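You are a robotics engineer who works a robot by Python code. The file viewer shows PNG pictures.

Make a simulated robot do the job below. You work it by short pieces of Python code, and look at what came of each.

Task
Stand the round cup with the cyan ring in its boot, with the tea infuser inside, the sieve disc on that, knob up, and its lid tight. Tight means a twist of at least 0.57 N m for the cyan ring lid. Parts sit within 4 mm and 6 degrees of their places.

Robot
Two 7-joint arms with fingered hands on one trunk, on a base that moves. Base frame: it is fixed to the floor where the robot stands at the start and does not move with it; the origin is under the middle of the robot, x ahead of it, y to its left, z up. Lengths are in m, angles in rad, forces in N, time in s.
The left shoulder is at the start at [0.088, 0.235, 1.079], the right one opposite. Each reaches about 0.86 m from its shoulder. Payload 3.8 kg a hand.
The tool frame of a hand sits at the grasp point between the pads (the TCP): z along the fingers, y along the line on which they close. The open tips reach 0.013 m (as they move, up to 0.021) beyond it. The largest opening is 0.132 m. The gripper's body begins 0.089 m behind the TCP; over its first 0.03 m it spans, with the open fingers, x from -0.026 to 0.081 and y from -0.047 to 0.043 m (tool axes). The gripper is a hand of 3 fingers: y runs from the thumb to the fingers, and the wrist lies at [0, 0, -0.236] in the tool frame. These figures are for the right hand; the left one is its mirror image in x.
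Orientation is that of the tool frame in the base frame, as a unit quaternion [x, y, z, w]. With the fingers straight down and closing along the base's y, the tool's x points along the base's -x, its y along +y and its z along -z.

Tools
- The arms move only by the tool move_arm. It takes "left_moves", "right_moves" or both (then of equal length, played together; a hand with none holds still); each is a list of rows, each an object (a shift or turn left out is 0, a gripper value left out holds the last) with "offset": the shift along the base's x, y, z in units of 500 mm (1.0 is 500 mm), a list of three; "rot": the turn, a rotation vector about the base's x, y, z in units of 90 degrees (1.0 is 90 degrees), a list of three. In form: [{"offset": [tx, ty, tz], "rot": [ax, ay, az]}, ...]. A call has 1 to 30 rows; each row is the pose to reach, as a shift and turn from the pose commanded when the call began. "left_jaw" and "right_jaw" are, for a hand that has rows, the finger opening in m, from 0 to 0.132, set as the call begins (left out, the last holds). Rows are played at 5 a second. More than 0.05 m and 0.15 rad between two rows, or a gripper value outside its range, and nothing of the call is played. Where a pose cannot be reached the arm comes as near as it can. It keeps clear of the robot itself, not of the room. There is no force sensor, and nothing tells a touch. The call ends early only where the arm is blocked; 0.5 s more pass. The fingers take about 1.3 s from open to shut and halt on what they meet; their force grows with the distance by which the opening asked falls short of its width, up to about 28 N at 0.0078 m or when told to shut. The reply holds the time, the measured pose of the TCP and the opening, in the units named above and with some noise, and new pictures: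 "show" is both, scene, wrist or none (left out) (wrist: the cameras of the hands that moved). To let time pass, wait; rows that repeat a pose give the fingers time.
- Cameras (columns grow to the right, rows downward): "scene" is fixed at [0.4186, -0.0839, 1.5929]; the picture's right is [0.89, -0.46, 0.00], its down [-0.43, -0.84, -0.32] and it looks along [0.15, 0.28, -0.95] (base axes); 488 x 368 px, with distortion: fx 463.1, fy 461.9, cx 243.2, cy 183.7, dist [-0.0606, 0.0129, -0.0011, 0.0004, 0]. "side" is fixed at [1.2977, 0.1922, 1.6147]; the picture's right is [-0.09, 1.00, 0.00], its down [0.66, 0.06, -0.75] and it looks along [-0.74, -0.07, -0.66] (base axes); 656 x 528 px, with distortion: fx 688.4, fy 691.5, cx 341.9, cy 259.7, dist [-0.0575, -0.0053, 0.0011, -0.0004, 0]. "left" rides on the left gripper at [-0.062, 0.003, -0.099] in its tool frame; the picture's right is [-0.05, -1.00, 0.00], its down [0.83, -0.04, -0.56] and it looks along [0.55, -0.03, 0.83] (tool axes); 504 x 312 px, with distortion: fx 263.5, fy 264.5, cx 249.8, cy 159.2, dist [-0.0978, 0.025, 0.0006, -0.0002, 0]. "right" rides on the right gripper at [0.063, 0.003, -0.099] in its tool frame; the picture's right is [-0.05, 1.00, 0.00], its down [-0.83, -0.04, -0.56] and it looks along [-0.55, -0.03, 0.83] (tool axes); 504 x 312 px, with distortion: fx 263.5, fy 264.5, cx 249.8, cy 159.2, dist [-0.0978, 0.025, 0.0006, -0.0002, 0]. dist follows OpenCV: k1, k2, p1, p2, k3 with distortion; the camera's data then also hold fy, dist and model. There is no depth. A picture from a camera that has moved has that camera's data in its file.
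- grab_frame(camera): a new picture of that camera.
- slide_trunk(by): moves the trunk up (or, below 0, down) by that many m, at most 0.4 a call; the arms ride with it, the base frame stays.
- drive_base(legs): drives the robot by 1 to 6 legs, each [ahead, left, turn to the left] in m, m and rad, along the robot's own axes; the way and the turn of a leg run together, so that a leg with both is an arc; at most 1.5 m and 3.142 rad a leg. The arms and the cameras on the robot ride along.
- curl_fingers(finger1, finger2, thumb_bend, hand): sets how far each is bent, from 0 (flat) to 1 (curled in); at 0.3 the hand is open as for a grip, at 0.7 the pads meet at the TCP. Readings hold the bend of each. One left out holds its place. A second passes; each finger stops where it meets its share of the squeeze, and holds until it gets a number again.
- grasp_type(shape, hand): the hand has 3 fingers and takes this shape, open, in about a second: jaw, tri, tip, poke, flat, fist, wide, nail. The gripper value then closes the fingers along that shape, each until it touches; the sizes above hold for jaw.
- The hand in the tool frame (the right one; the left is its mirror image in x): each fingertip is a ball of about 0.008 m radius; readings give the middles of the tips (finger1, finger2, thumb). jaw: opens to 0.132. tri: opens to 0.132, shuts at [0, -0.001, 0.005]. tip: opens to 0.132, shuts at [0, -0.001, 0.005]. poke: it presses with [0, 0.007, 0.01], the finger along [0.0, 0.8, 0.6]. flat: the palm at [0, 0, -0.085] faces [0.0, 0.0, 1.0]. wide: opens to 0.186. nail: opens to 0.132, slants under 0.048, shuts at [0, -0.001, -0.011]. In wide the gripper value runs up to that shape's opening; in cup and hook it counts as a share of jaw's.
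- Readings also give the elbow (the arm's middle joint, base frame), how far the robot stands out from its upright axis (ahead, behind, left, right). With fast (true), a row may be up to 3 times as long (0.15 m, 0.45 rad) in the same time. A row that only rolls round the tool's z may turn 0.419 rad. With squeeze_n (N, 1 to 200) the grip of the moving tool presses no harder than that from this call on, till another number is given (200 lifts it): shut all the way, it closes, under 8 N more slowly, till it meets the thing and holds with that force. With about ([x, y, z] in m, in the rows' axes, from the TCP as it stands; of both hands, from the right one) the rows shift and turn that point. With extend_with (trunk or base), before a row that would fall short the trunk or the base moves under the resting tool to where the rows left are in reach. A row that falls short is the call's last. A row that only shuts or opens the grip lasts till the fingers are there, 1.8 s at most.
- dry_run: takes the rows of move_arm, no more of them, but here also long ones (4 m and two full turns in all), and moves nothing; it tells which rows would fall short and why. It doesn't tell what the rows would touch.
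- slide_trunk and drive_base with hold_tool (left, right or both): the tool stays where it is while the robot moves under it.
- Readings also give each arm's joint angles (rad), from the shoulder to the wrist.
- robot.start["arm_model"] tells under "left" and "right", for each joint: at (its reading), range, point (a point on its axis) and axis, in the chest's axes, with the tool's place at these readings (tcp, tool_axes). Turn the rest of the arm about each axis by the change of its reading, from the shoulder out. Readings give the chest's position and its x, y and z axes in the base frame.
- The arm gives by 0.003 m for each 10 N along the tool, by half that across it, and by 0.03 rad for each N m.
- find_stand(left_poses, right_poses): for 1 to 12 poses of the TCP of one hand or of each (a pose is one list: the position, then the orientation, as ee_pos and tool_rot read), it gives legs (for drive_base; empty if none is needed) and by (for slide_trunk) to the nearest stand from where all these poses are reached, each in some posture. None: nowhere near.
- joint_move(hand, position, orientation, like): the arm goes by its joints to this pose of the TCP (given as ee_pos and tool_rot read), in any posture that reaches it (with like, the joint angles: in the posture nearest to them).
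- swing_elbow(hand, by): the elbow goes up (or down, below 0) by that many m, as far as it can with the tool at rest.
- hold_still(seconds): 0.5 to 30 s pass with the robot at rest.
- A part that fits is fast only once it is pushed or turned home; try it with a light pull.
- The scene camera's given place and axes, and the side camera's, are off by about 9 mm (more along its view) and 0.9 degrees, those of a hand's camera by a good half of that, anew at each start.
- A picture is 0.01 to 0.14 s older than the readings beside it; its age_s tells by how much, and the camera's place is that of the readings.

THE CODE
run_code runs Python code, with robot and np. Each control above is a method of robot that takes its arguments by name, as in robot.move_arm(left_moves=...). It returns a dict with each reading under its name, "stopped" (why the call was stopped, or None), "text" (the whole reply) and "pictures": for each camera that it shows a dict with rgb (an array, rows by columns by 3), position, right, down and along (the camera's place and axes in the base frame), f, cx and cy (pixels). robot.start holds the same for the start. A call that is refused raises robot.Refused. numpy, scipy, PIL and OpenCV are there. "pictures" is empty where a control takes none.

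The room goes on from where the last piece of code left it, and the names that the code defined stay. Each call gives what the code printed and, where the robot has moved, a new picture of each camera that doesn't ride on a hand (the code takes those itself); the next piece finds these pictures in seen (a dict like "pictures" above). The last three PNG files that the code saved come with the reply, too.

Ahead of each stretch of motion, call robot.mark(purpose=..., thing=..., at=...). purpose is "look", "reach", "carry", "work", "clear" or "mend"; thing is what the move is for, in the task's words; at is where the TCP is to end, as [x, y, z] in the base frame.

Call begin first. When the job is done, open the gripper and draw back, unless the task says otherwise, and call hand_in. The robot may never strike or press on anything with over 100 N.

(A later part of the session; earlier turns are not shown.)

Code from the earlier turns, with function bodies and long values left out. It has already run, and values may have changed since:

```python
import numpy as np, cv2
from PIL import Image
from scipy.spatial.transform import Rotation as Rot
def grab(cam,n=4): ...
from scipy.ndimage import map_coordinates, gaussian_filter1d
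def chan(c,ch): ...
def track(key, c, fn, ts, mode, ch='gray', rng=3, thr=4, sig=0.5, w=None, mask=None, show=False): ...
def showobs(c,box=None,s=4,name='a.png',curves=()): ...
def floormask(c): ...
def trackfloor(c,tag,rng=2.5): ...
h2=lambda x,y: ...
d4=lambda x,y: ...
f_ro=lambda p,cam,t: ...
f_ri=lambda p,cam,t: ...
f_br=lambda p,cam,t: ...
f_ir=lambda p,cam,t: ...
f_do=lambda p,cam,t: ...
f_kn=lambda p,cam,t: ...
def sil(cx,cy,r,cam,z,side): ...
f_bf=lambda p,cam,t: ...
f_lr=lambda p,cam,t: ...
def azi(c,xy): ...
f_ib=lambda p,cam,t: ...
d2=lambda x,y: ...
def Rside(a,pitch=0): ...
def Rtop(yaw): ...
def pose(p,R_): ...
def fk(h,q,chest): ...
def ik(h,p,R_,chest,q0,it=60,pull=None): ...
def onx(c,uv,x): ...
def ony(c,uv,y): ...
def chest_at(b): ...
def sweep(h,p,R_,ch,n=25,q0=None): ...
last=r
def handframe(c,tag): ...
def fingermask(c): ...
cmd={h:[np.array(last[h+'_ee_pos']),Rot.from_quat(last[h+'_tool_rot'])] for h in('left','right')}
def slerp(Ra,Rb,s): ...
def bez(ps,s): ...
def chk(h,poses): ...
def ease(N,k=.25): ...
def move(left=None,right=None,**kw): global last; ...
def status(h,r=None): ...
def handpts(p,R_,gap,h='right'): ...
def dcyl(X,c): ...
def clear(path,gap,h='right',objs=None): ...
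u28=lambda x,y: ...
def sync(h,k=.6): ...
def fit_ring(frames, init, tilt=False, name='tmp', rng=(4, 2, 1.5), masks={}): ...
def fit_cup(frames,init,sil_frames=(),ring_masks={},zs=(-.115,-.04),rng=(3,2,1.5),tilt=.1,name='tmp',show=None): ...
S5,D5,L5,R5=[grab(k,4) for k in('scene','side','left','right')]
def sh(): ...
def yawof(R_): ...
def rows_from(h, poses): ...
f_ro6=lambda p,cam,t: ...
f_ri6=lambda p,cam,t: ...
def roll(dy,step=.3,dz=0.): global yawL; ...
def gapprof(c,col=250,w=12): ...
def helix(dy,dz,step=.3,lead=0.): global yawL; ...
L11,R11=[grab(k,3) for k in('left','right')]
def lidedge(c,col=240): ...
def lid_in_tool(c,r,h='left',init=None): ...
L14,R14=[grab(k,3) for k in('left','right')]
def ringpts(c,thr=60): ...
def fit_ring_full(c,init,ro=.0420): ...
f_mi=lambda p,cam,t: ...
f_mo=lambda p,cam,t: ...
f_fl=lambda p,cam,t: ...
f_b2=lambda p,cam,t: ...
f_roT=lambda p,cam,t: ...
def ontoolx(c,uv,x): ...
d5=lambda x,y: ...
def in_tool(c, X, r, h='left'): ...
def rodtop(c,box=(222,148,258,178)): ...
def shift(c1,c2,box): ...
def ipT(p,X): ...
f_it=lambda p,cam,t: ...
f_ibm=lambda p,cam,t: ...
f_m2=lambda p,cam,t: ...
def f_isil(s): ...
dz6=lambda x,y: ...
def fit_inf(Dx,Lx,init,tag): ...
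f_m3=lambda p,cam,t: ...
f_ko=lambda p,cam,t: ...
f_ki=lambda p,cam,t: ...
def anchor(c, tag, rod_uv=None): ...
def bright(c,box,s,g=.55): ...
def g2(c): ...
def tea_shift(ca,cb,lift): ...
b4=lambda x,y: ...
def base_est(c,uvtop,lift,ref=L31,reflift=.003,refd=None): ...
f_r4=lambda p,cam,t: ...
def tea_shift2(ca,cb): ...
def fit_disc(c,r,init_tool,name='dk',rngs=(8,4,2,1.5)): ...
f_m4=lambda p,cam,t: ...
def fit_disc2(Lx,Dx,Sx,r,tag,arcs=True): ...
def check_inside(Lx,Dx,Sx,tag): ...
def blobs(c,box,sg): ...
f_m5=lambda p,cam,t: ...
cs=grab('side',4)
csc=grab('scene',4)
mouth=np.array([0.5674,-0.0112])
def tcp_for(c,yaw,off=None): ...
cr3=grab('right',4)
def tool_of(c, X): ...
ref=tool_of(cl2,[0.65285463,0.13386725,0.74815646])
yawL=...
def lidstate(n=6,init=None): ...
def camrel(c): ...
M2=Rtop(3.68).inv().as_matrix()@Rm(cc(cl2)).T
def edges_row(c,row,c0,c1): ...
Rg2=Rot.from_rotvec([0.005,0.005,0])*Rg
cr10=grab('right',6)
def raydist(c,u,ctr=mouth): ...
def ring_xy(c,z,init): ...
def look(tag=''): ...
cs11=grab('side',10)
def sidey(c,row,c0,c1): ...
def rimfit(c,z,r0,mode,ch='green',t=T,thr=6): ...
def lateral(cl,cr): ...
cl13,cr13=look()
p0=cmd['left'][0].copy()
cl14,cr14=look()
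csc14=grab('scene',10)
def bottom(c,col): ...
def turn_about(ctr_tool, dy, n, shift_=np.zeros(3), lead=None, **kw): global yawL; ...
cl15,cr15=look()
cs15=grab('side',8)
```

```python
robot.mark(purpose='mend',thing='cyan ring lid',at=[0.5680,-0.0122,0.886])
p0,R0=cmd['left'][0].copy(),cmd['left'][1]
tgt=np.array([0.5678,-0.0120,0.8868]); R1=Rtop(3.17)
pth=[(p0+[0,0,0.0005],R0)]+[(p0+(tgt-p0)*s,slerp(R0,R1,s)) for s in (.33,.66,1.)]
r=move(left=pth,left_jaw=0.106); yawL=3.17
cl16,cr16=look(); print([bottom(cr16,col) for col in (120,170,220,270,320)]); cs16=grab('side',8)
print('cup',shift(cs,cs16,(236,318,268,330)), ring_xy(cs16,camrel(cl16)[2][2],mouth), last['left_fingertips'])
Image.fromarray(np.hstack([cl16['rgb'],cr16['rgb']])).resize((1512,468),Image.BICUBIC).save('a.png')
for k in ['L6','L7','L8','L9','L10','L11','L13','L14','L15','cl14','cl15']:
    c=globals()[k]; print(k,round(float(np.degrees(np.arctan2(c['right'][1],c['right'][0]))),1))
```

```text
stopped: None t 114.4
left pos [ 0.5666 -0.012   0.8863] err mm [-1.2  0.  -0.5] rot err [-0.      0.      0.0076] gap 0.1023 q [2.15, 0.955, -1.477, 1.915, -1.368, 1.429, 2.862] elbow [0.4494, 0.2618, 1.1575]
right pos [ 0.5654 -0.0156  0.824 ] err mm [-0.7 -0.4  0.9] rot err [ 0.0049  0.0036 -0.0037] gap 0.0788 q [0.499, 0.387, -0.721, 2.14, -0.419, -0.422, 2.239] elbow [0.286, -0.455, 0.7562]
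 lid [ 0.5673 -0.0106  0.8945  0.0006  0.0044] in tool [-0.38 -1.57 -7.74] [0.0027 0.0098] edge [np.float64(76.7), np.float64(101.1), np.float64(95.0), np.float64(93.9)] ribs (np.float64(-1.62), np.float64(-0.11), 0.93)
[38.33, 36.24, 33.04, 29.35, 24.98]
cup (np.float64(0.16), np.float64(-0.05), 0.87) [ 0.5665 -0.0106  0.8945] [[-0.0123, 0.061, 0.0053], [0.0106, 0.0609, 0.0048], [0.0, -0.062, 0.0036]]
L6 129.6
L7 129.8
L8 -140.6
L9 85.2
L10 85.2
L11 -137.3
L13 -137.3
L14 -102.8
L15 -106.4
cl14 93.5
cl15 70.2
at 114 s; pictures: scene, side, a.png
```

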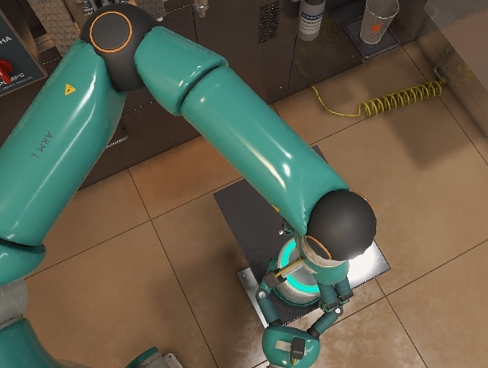

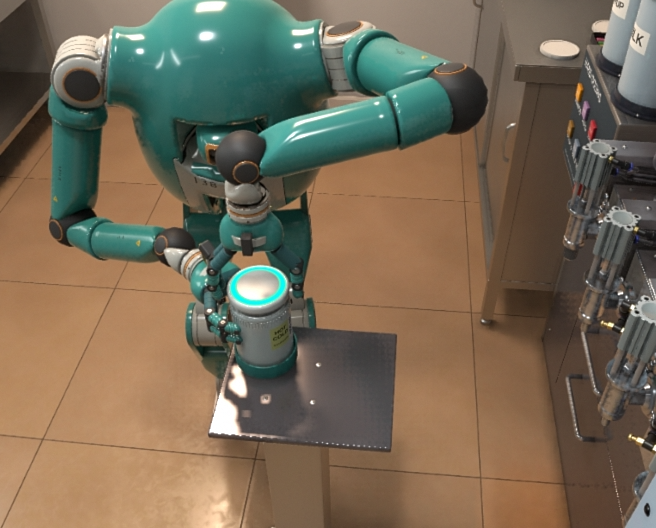

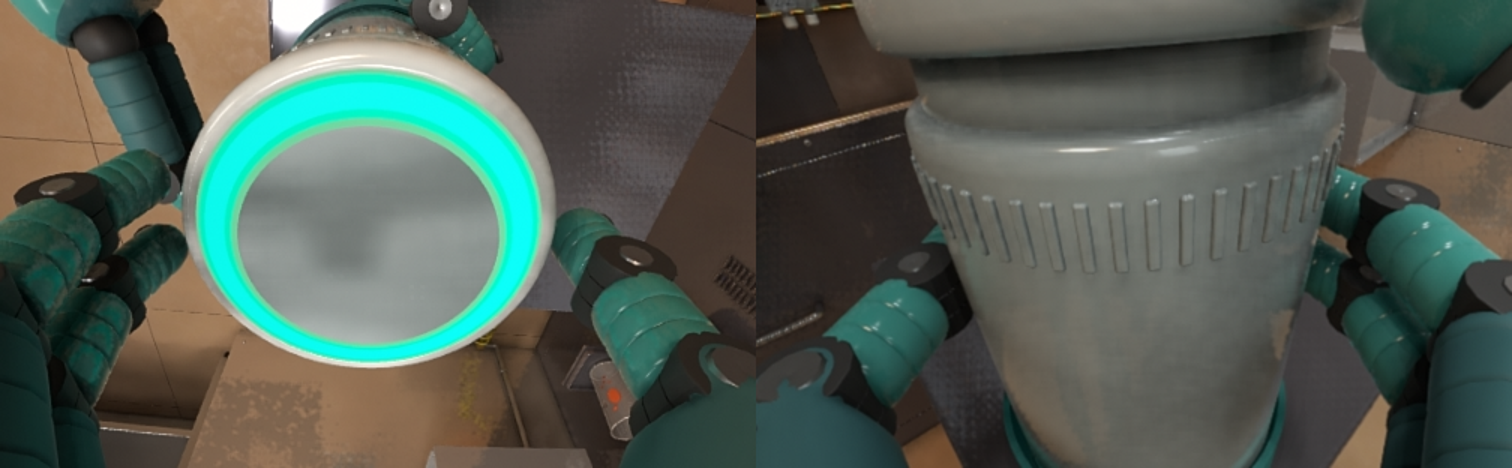

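```python
robot.mark(purpose='reach',thing='cyan ring lid',at=[0.5680,-0.0122,0.892])
tgt=cmd['left'][0]+[0.0,-0.0002,0.005]
r=move(left=[(tgt,Rtop(yawL))])
cl17,cr17=look()
a,n,v=camrel(cl17); itz=(M2@(a-ref)+[-0.0013,-0.0025,-0.0014])[2]
if -0.0042<itz<-0.0018:
    r=move(left=[(tgt,Rtop(yawL))]*2,left_jaw=0.0,squeeze_n=200)
    cl18,cr18=look(); print([bottom(cr18,col) for col in (120,170,220,270)],last['left_fingertips'])
    Image.fromarray(np.hstack([cl18['rgb'],cr18['rgb']])).resize((1512,468),Image.BICUBIC).save('a.png')
```

```text
stopped: None t 114.9
left pos [ 0.5675 -0.0117  0.8919] err mm [-0.3  0.5  0.1] rot err [-0.004   0.0019  0.0036] gap 0.1023 q [2.157, 0.956, -1.471, 1.911, -1.358, 1.438, 2.857] elbow [0.4477, 0.2613, 1.1606]
right pos [ 0.5654 -0.0156  0.824 ] err mm [-0.7 -0.4  0.9] rot err [ 0.0043  0.0049 -0.0043] gap 0.0788 q [0.501, 0.387, -0.721, 2.14, -0.419, -0.422, 2.239] elbow [0.2859, -0.4587, 0.7546]
 lid [ 0.5679 -0.0109  0.8939  0.0027  0.0038] in tool [-0.11 -1.91 -2.75] [0.0014 0.0121] edge [np.float64(76.8), np.float64(101.1), np.float64(95.0), np.float64(93.8)] ribs (np.float64(-1.56), np.float64(-0.13), 0.93)
stopped: None t 116.5
left pos [ 0.5678 -0.0118  0.892 ] err mm [0.  0.4 0.2] rot err [-0.004   0.0019  0.0056] gap 0.0833 q [2.155, 0.956, -1.47, 1.911, -1.358, 1.436, 2.859] elbow [0.4498, 0.261, 1.1596]
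right pos [ 0.5655 -0.0156  0.824 ] err mm [-0.6 -0.4  0.9] rot err [ 0.0036  0.003  -0.0049] gap 0.0793 q [0.499, 0.387, -0.721, 2.14, -0.419, -0.421, 2.239] elbow [0.2843, -0.4536, 0.7577]
 lid [ 0.568  -0.0109  0.8939  0.0037  0.0035] in tool [-0.25 -2.07 -2.64] [0.0013 0.015 ] edge [np.float64(76.7), np.float64(100.8), np.float64(94.3), np.float64(93.0)] ribs (np.float64(-1.39), np.float64(-0.47), 0.92)
[38.26, 36.25, 33.19, 29.56] [[-0.0118, 0.0498, 0.0053], [0.0123, 0.0494, 0.0048], [0.0008, -0.0522, 0.004]]
at 117 s; pictures: scene, side, a.png
```

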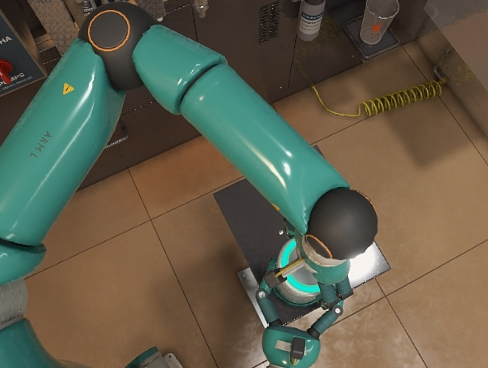

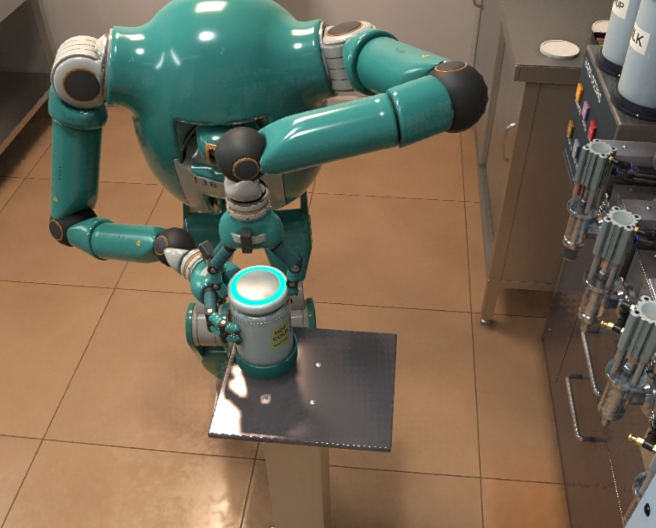

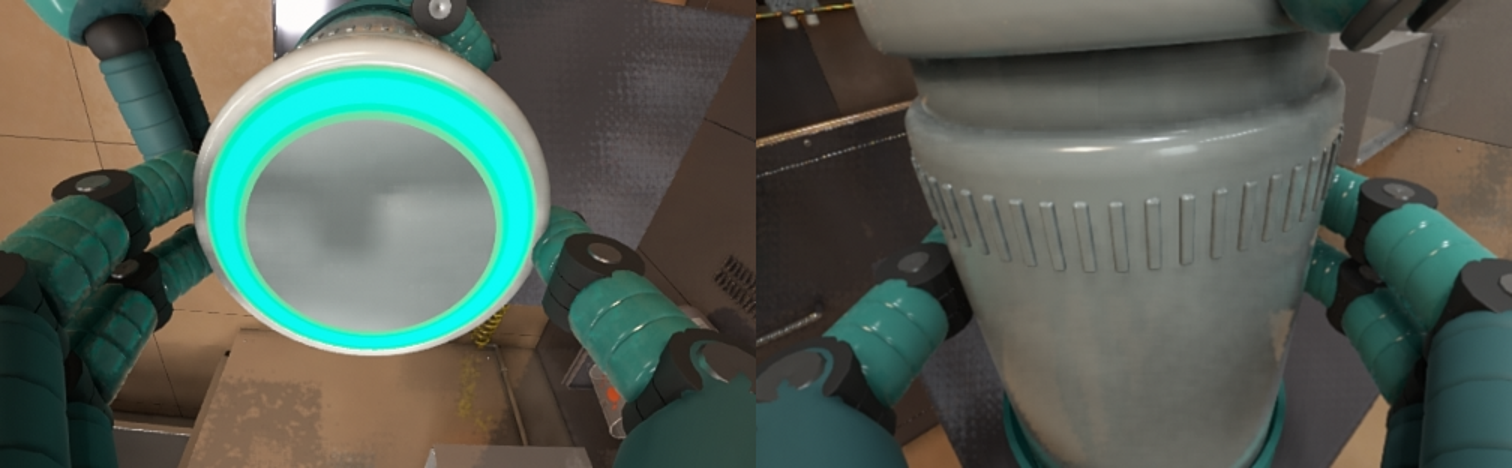

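```python
robot.mark(purpose='work',thing='cyan ring lid',at=[0.5675,-0.0115,0.884])
ctr=np.array([-0.0005,-0.0018,-0.003])
r=turn_about(ctr,-0.56,4,shift_=[0,0,-0.0075],lead=[0,0,-0.003])
def look2(cref=None):
    cl=grab('left',4); a,n,v=camrel(cl); cr=grab('right',4)
    print('lid',np.round(v,4),'in tool',np.round((M2@(a-ref)+[-0.0013,-0.0025,-0.0014])*1e3,2),np.round((M2@n)[:2],4),'ribs',[float(x) for x in shift(cref or cr18,cr,(150,125,340,190))])
    print('bottom',[bottom2(cr,col) for col in (130,170,220,270,320)],last['left_fingertips'],'yaw',round(yawL,3))
    Image.fromarray(np.hstack([cl['rgb'],cr['rgb']])).resize((1512,468),Image.BICUBIC).save('a.png')
    return cl,cr
def bottom2(c,col):
    g=c['img'].mean(2)[:,col-4:col+5].mean(1); d=gaussian_filter1d(g,1,order=1); i=20+np.argmin(d[20:95]); a,b,e=d[i-1:i+2]; return round(float(i+.5*(a-e)/(a-2*b+e)),1)
cl19,cr19=look2()
```

```text
stopped: None t 117.8
left pos [ 0.5679 -0.0099  0.8882] err mm [1.1 2.3 3.9] rot err [ 0.0037 -0.0093  0.0693] gap 0.0799 q [2.133, 0.951, -1.456, 1.915, -1.384, 1.449, 2.37] elbow [0.4482, 0.2626, 1.1564]
right pos [ 0.5682 -0.0185  0.8228] err mm [ 2.1 -3.3 -0.3] rot err [-0.0046  0.0038 -0.0473] gap 0.0789 q [0.469, 0.347, -0.71, 2.135, -0.463, -0.436, 2.229] elbow [0.2716, -0.4501, 0.757]
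lid [ 0.5733 -0.0106  0.8941  0.0087  0.0032] in tool [ 4.04 -3.18 -5.21] [0.0103 0.0074] ribs [-2.0, -8.0, 0.3203495740890503]
bottom [29.5, 28.3, 89.0, 82.8, 80.4] [[-0.0127, 0.0467, 0.0053], [0.0116, 0.0495, 0.0057], [0.0005, -0.0534, 0.0041]] yaw 2.61
at 118 s; pictures: scene, side, a.png
```

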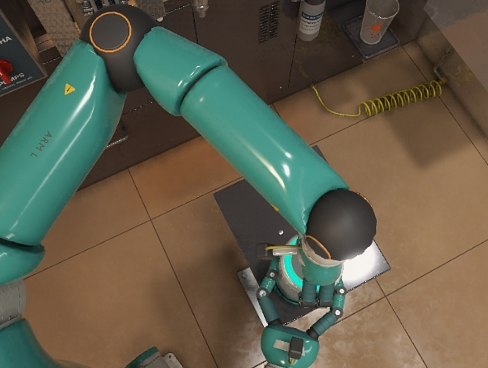

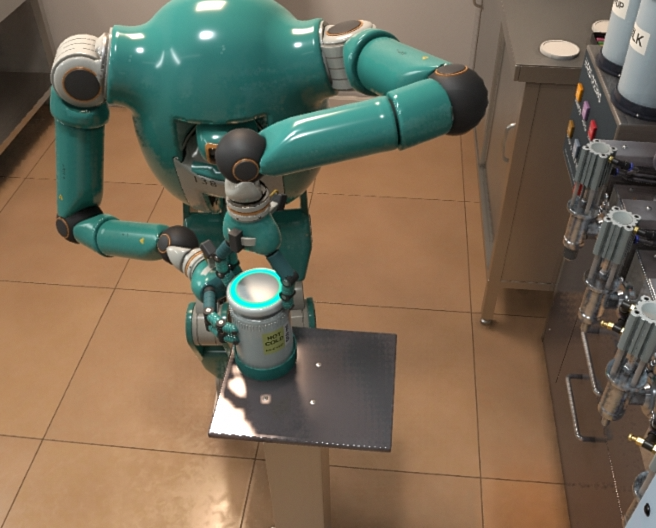

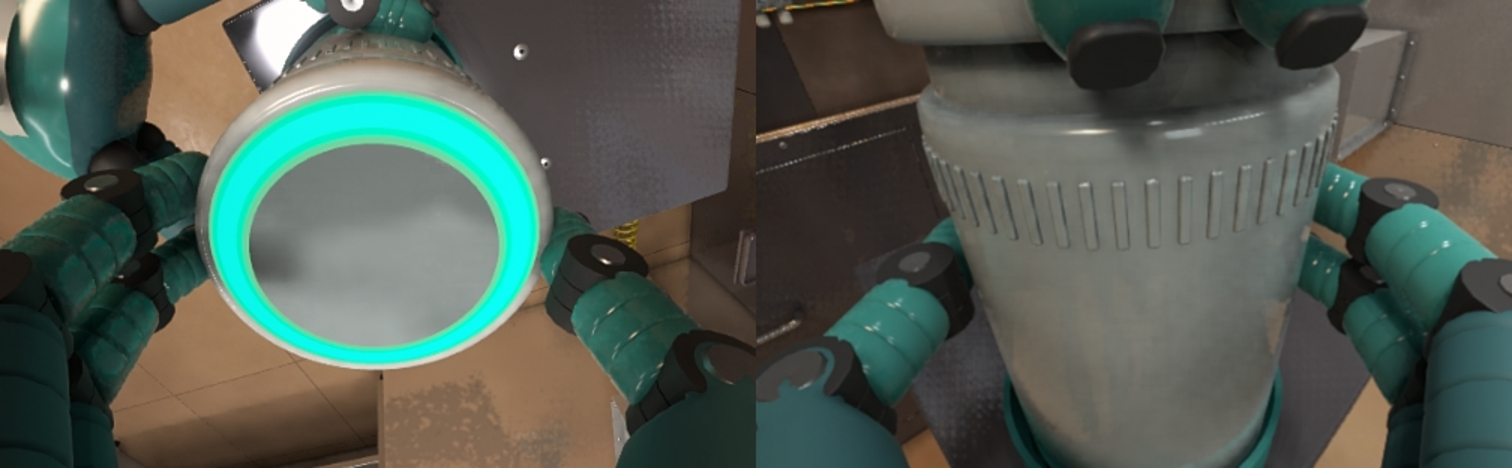

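```python
cs19=grab('side',8); csc19=grab('scene',8)
print('boot',shift(cs16,cs19,(240,360,296,378)),'ring',ring_xy(cs19,0.8941,[0.5733,-0.0106]))
v,bot=fit_cup([cl19,cs19],[0.5733,-0.0106,0.8941],sil_frames=[(cr19,1,-.12,-.035),(cr19,-1,-.06,-.035)])
Image.fromarray(np.hstack([cs16['rgb'][255:390,205:310],cs19['rgb'][255:390,205:310]])).resize((1470,945),Image.BICUBIC).save('a.png')
Image.fromarray(np.hstack([csc['rgb'][225:330,255:355],csc19['rgb'][225:330,255:355]])).resize((1400,735),Image.BICUBIC).save('b.png')
Image.fromarray(np.vstack([cr18['rgb'],cr19['rgb']])).resize((1008,1248),Image.BICUBIC).save('c.png')
print(last['right_fingertips'])
```

```text
boot (np.float64(-0.96), np.float64(1.92), 0.97) ring [ 0.5719 -0.0103  0.8941]
('tmp', 0, 'o') 38 mean 0.67 rms 0.79
('tmp', 0, 'i') 52 mean -0.43 rms 0.75
('tmp', 1, 'o') 44 mean 0.54 rms 0.69
('tmp', 1, 'i') 56 mean 0.09 rms 0.65
('tmp', 0, 's') 11 mean 0.08 rms 1.14
('tmp', 1, 's') 14 mean 0.35 rms 1.35
top [ 0.5733 -0.0109  0.895  -0.0034  0.0103] bottom [ 0.5718 -0.0114  0.7464]
[[0.0114, 0.0476, 0.0045], [-0.012, 0.0476, 0.0048], [0.0001, -0.0526, 0.0043]]
at 118 s; pictures: a.png, b.png, c.png
```

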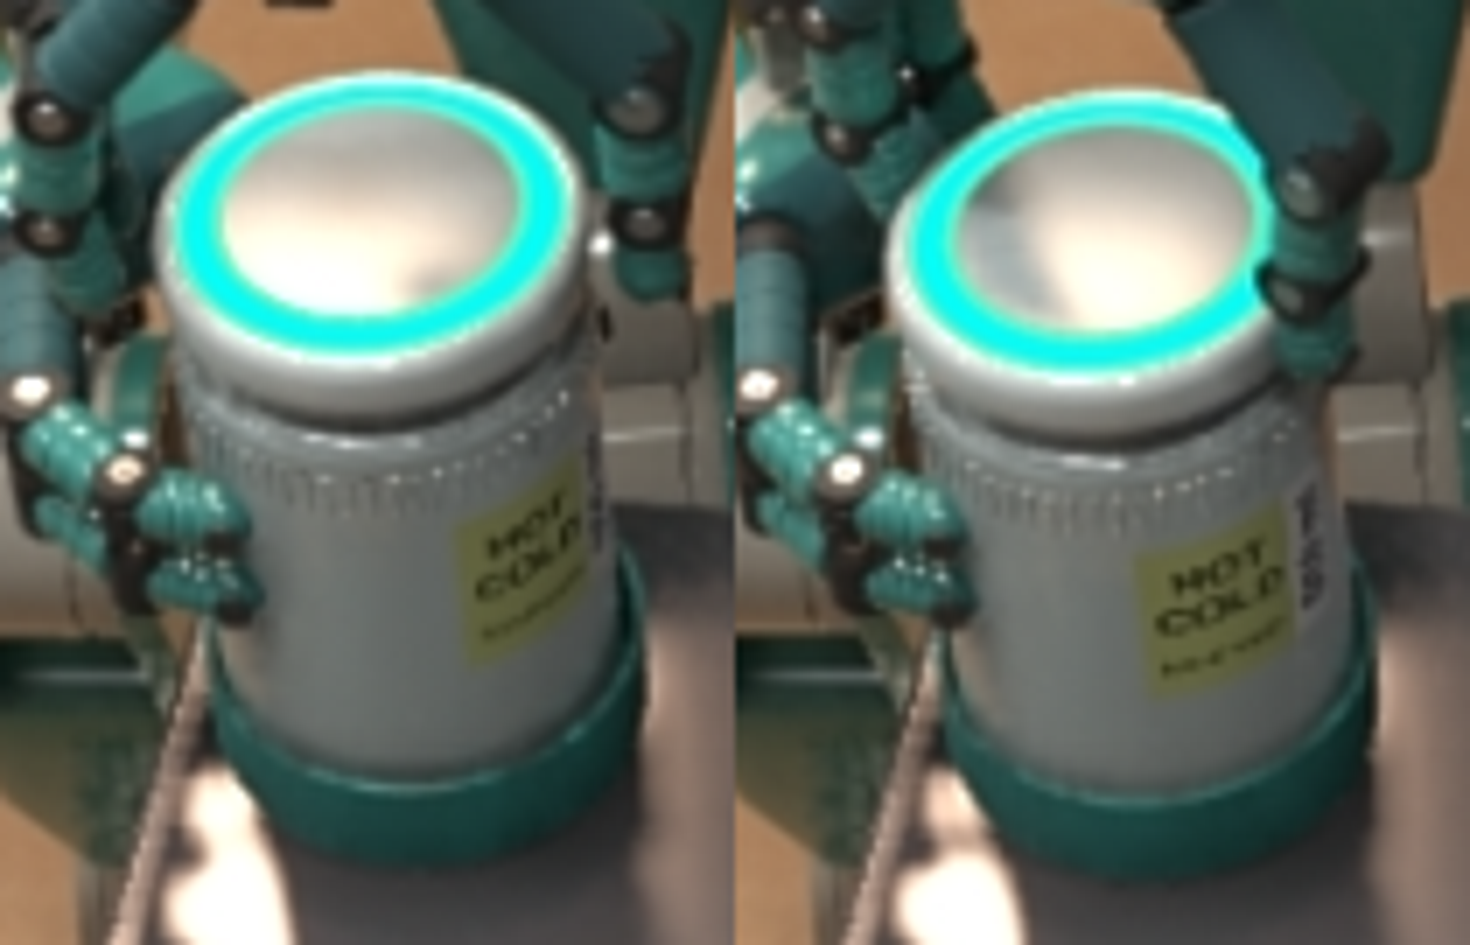

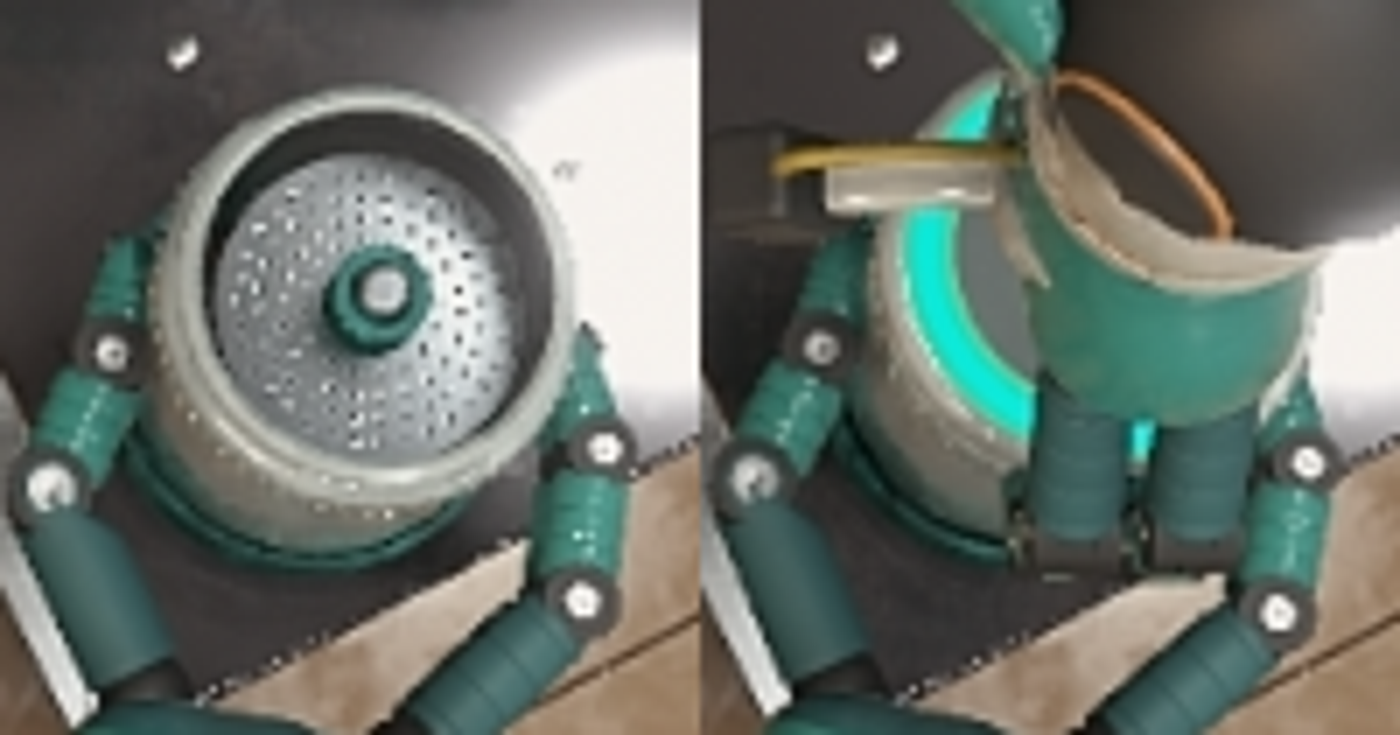

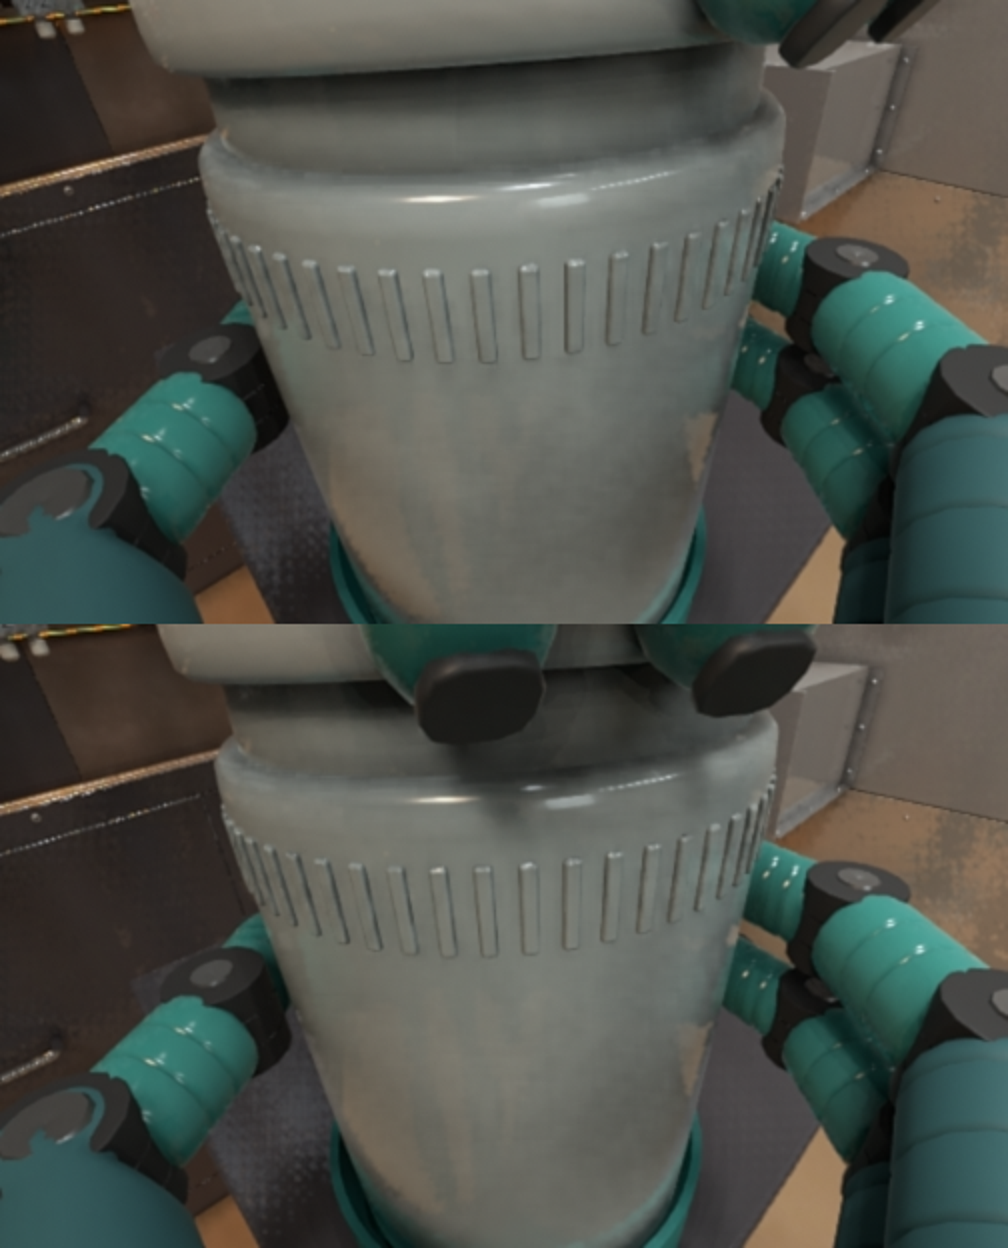

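```python
robot.mark(purpose='mend',thing='cyan ring lid',at=[0.567,-0.010,0.884])
ctr=np.array([0.0035,-0.003,-0.005])
r=turn_about(ctr,0.21,2,shift_=[-0.0005,0.0012,0.0])
cl20,cr20=look2(cr19); cs20=grab('side',8); print('label',shift(cs19,cs20,(262,326,288,356)),'boot',shift(cs19,cs20,(240,360,296,378)))
```

```text
stopped: None t 118.6
left pos [ 0.5669 -0.011   0.8859] err mm [0.4 0.9 1.6] rot err [ 0.0079 -0.0013  0.0021] gap 0.0798 q [2.131, 0.948, -1.464, 1.915, -1.384, 1.445, 2.517] elbow [0.4512, 0.2632, 1.1565]
right pos [ 0.5666 -0.0182  0.8222] err mm [ 0.5 -3.  -0.9] rot err [-0.0015  0.0006 -0.0176] gap 0.0794 q [0.487, 0.38, -0.717, 2.136, -0.433, -0.422, 2.236] elbow [0.2775, -0.4562, 0.753]
lid [ 0.5717 -0.0094  0.8897  0.0182  0.0177] in tool [ 4.33 -3.02 -4.99] [0.0209 0.0127] ribs [6.78, 0.5, 0.76]
bottom [46.1, 47.9, 88.3, 49.8, 41.4] [[-0.0127, 0.0467, 0.0053], [0.0116, 0.0495, 0.0057], [0.0005, -0.0534, 0.0041]] yaw 2.82
label (np.float64(1.18), np.float64(-0.98), 0.92) boot (np.float64(0.08), np.float64(-0.23), 0.99)
at 119 s; pictures: scene, side, a.png
```

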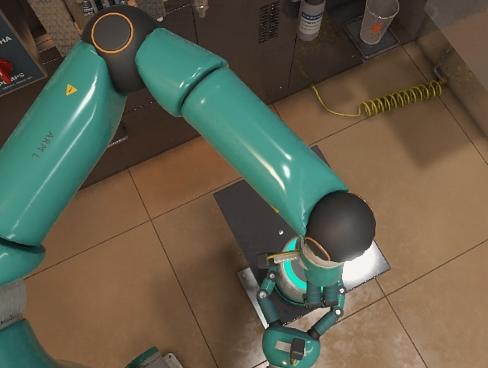

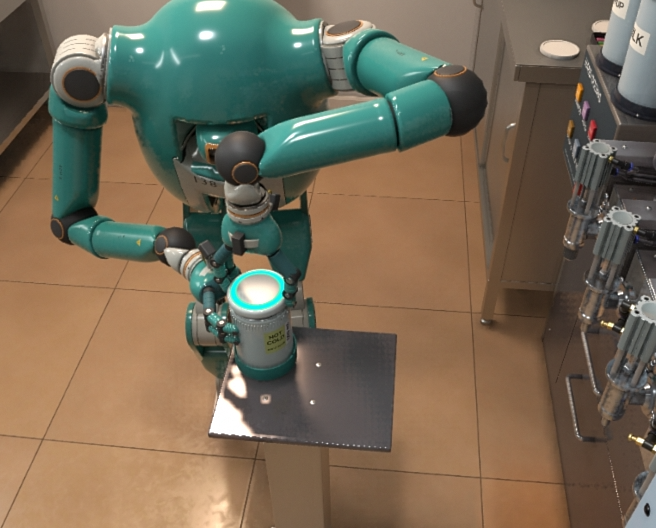

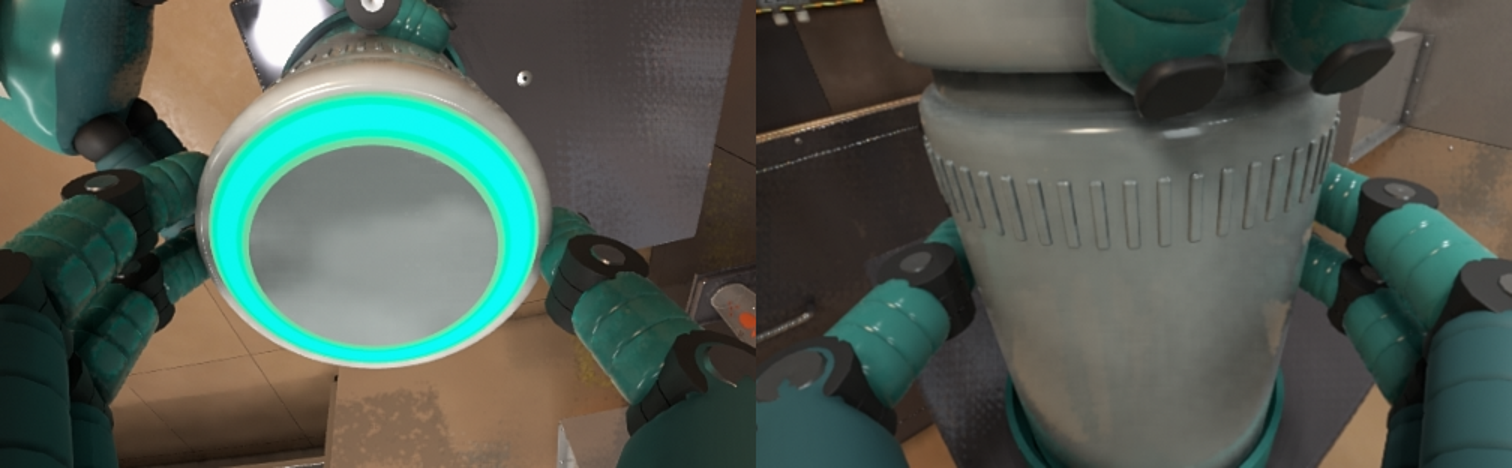

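```python
p0,R0=cmd['left'][0].copy(),cmd['left'][1]
tgt=np.array([0.5722,-0.0098,0.8860]); R1=Rtop(3.19)
robot.mark(purpose='mend',thing='cyan ring lid',at=[round(float(x),4) for x in tgt])
pth=[(p0,R0)]+[(p0+(tgt-p0)*s,slerp(R0,R1,s)) for s in (.33,.66,1.)]
r=move(left=pth,left_jaw=0.110); yawL=3.19
cl21,cr21=look2(cr20); cs21=grab('side',8); print('label',shift(cs20,cs21,(262,326,288,356)),'boot',shift(cs20,cs21,(240,360,296,378)))
z=camrel(cl21)[2][2]; print(ring_xy(cs21,z,[0.572,-0.009]))
Image.fromarray(np.vstack([R5['rgb'][:150,50:450],R11['rgb'][:150,50:450],cr21['rgb'][:150,50:450]])).resize((1000,1125),Image.BICUBIC).save('b.png')
```

```text
stopped: None t 120.8
left pos [ 0.5732 -0.01    0.886 ] err mm [ 1.  -0.2  0. ] rot err [ 0.0041 -0.0039  0.0036] gap 0.1091 q [2.14, 0.948, -1.477, 1.897, -1.381, 1.435, 2.868] elbow [0.4521, 0.2598, 1.1604]
right pos [ 0.5686 -0.0175  0.8232] err mm [ 2.5 -2.3  0.1] rot err [-0.0002  0.0012 -0.01  ] gap 0.0795 q [0.494, 0.387, -0.719, 2.135, -0.424, -0.417, 2.238] elbow [0.2839, -0.4584, 0.7559]
lid [ 0.5714 -0.0092  0.8914  0.0156  0.0187] in tool [-0.54 -1.55 -4.84] [0.021  0.0198] ribs [0.68, 0.21, 0.87]
bottom [45.7, 47.2, 88.1, 82.0, 40.9] [[-0.0119, 0.0624, 0.0049], [0.0118, 0.0638, 0.0047], [-0.0002, -0.064, 0.0035]] yaw 3.19
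label (np.float64(0.87), np.float64(-0.11), 0.98) boot (np.float64(0.11), np.float64(-0.1), 0.99)
[ 0.5724 -0.009   0.8914]
at 121 s; pictures: scene, side, a.png, b.png
```

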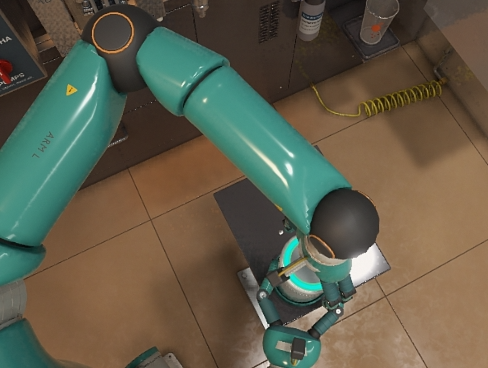

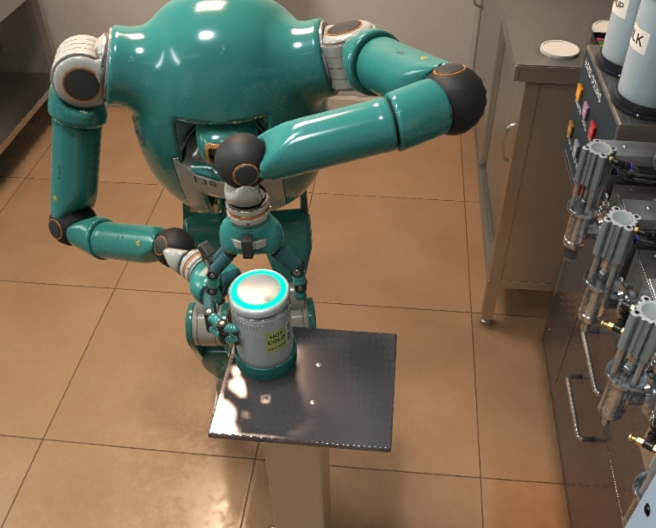

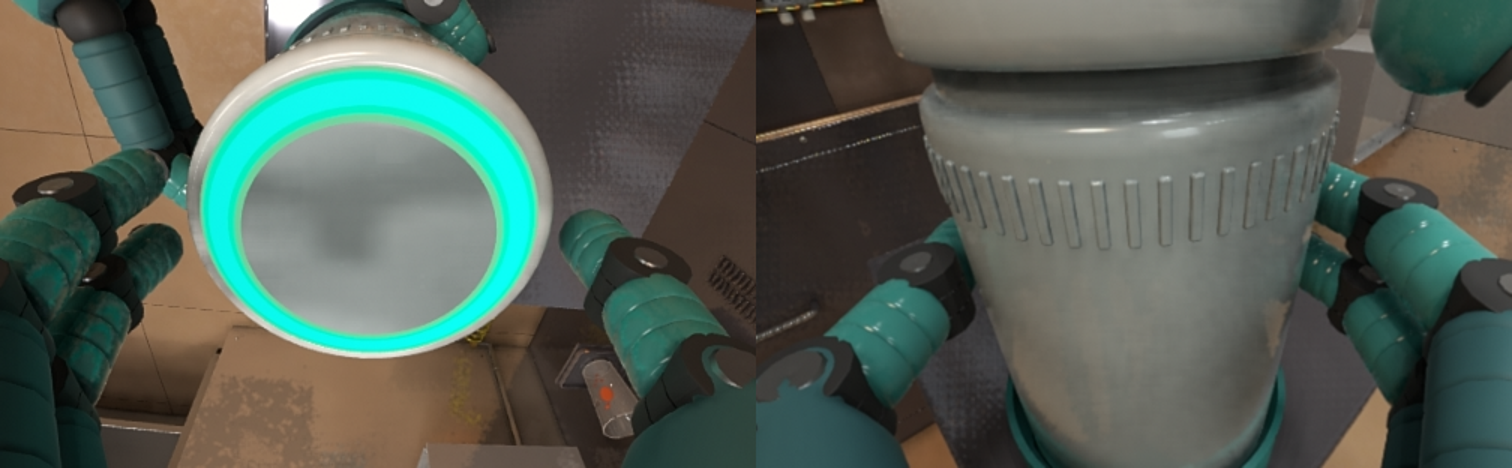

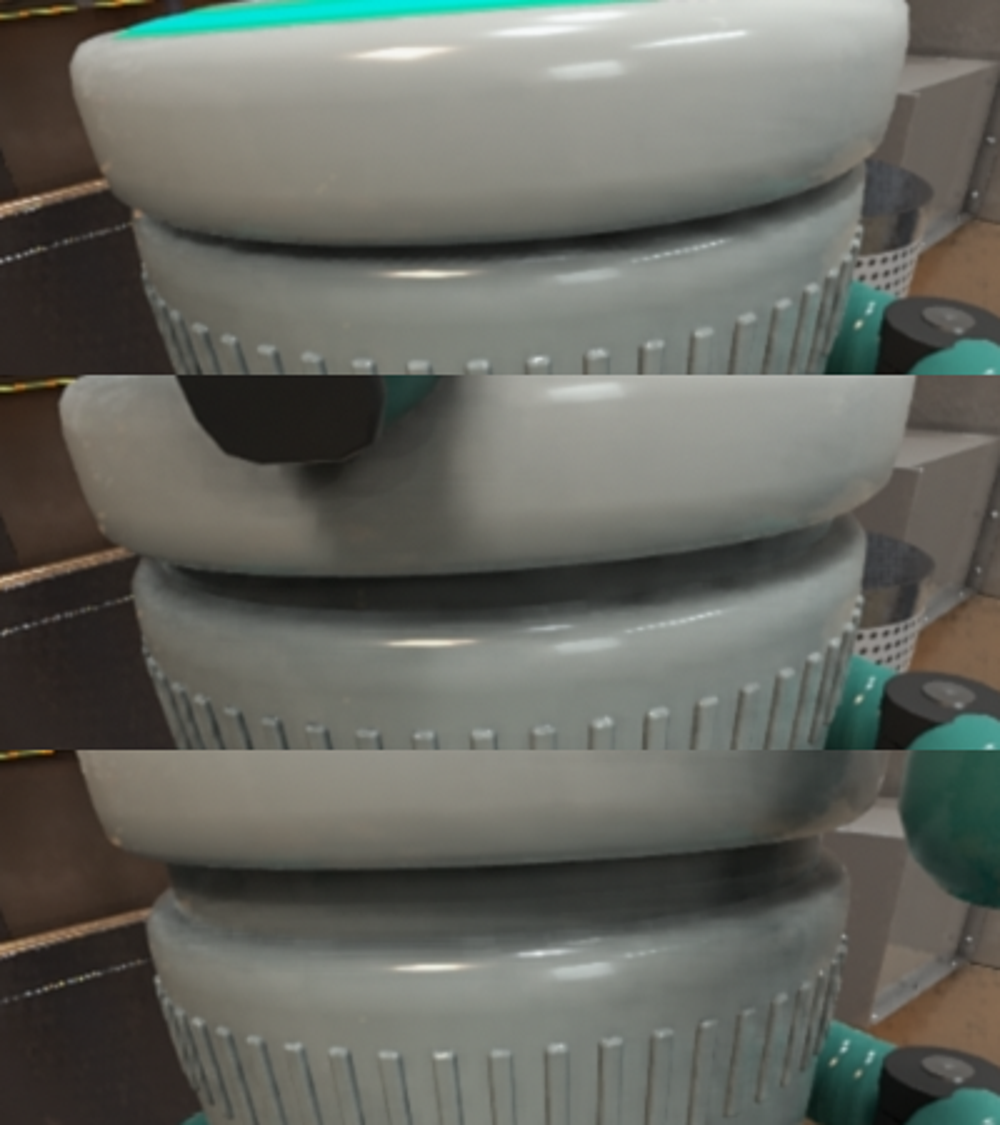

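```python
Rt=Rot.from_rotvec([0.011,0.016,0])*Rtop(3.08)
tgt=cmd['left'][0]+[-0.0003,0.0,0.0022]
r=move(left=[(tgt,Rt)]); yawL=3.08
cl22=grab('left',4); a,n,v=camrel(cl22); it=M2@(a-ref)+[-0.0013,-0.0025,-0.0014]; print(np.round(v,4),np.round(it*1e3,2),np.round((M2@n)[:2],4))
if -0.0042<it[2]<-0.0018 and abs(it[0])<0.002:
    r=move(left=[(tgt,Rt)],left_jaw=0.0)
    cl23,cr23=look2(cr21)
```

```text
stopped: None t 121.3
left pos [ 0.5717 -0.0101  0.8889] err mm [-0.2 -0.3  0.7] rot err [ 0.0035 -0.0004 -0.0005] gap 0.1091 q [2.14, 0.935, -1.468, 1.876, -1.363, 1.463, 2.745] elbow [0.4503, 0.2588, 1.1573]
right pos [ 0.5687 -0.0175  0.8232] err mm [ 2.6 -2.3  0.1] rot err [-0.0002  0.0012 -0.01  ] gap 0.0794 q [0.496, 0.389, -0.719, 2.135, -0.422, -0.417, 2.238] elbow [0.2839, -0.4584, 0.7559]
[ 0.571  -0.0095  0.8916  0.0135  0.017 ] [-0.1  -1.36 -1.93] [0.001  0.0056]
stopped: None t 123.2
left pos [ 0.572  -0.0101  0.8888] err mm [ 0.1 -0.3  0.6] rot err [ 0.0035 -0.0004  0.0015] gap 0.0812 q [2.14, 0.935, -1.468, 1.876, -1.365, 1.461, 2.749] elbow [0.4503, 0.2588, 1.1573]
right pos [ 0.5685 -0.017   0.8232] err mm [ 2.4 -1.8  0.1] rot err [-0.0015  0.0006 -0.0049] gap 0.0794 q [0.496, 0.389, -0.721, 2.135, -0.422, -0.417, 2.238] elbow [0.2839, -0.4584, 0.7559]
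lid [ 0.5708 -0.0089  0.8917  0.0143  0.018 ] in tool [-0.73 -1.92 -2.04] [0.0033 0.0067] ribs [-0.06, 0.05, 0.98]
bottom [45.8, 47.1, 88.1, 44.2, 40.9] [[-0.0119, 0.0494, 0.0051], [0.0117, 0.0483, 0.0054], [0.0001, -0.054, 0.0042]] yaw 3.08
at 123 s; pictures: scene, side, a.png
```

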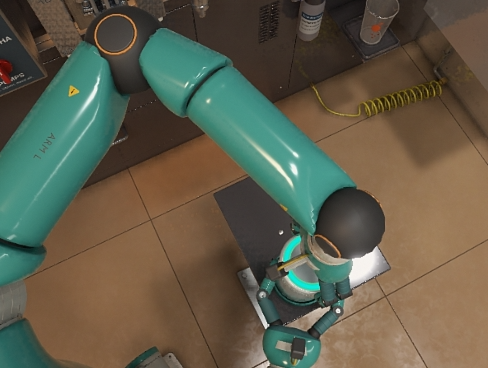

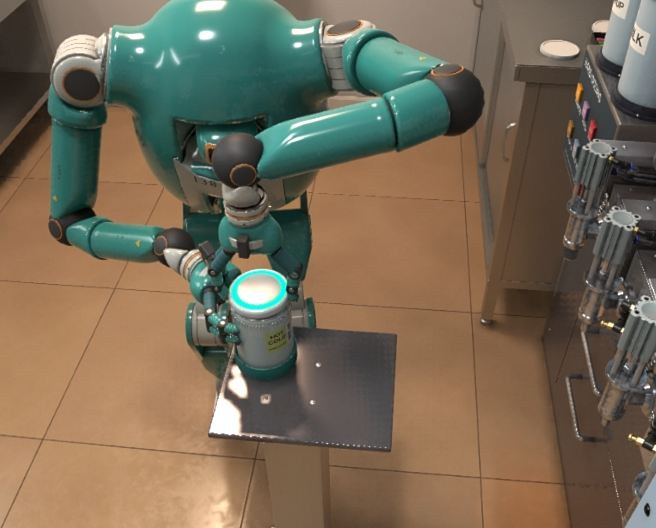

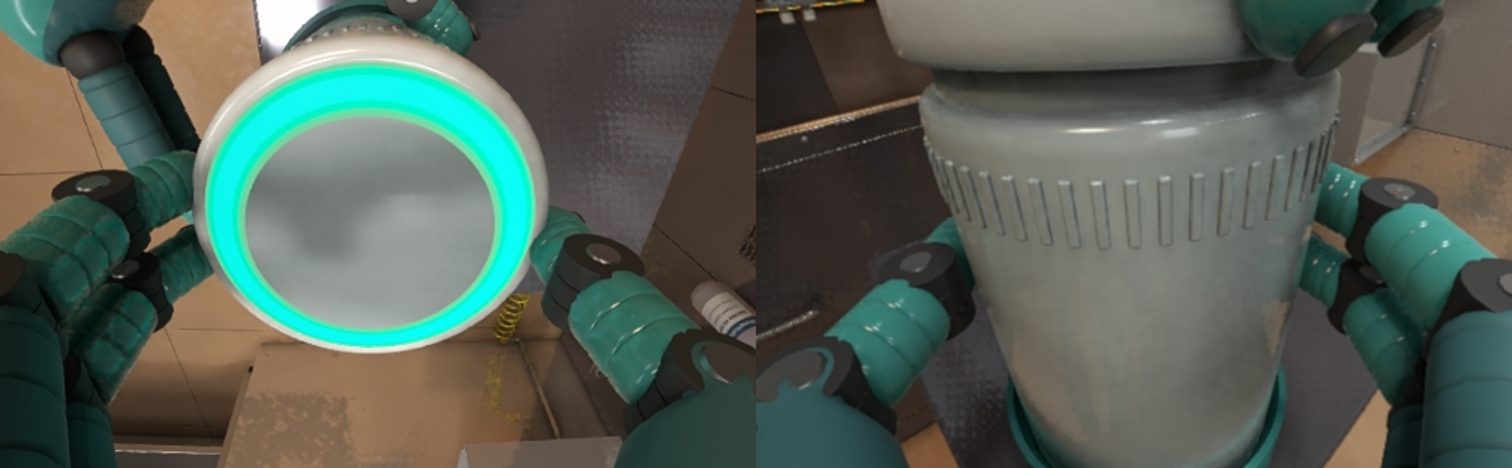

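```python
robot.mark(purpose='work',thing='cyan ring lid',at=[0.572,-0.010,0.886])
p0,R0=cmd['left'][0].copy(),cmd['left'][1]; R1=Rtop(3.18)
pth=[(p0+[0,0,dz],slerp(R0,R1,s)) for s,dz in ((.35,-0.003),(.7,-0.0048),(1.,-0.0058))]
r=move(left=pth); yawL=3.18
cl24,cr24=look2(cr23)
Image.fromarray(np.vstack([R11['rgb'][:150,50:450],cr23['rgb'][:150,50:450],cr24['rgb'][:150,50:450]])).resize((1000,1125),Image.BICUBIC).save('b.png')
```

```text
stopped: None t 124.1
left pos [ 0.5719 -0.0096  0.8863] err mm [-0.   0.2  3.9] rot err [ 0.002   0.     -0.0244] gap 0.0809 q [2.133, 0.949, -1.47, 1.895, -1.381, 1.436, 2.829] elbow [0.4482, 0.2636, 1.1559]
right pos [ 0.5668 -0.016   0.8225] err mm [ 0.7 -0.8 -0.6] rot err [-0.0015  0.0006  0.0103] gap 0.08 q [0.506, 0.405, -0.723, 2.133, -0.407, -0.41, 2.243] elbow [0.2869, -0.4623, 0.7564]
lid [ 0.5721 -0.008   0.8877 -0.0009  0.0036] in tool [-0.66 -1.87 -2.52] [0.0046 0.0066] ribs [6.67, 1.04, 0.89]
bottom [58.3, 60.1, 88.2, 56.4, 51.5] [[-0.0123, 0.0491, 0.0057], [0.0117, 0.0483, 0.0054], [0.0001, -0.054, 0.0042]] yaw 3.18
at 124 s; pictures: scene, side, a.png, b.png
```

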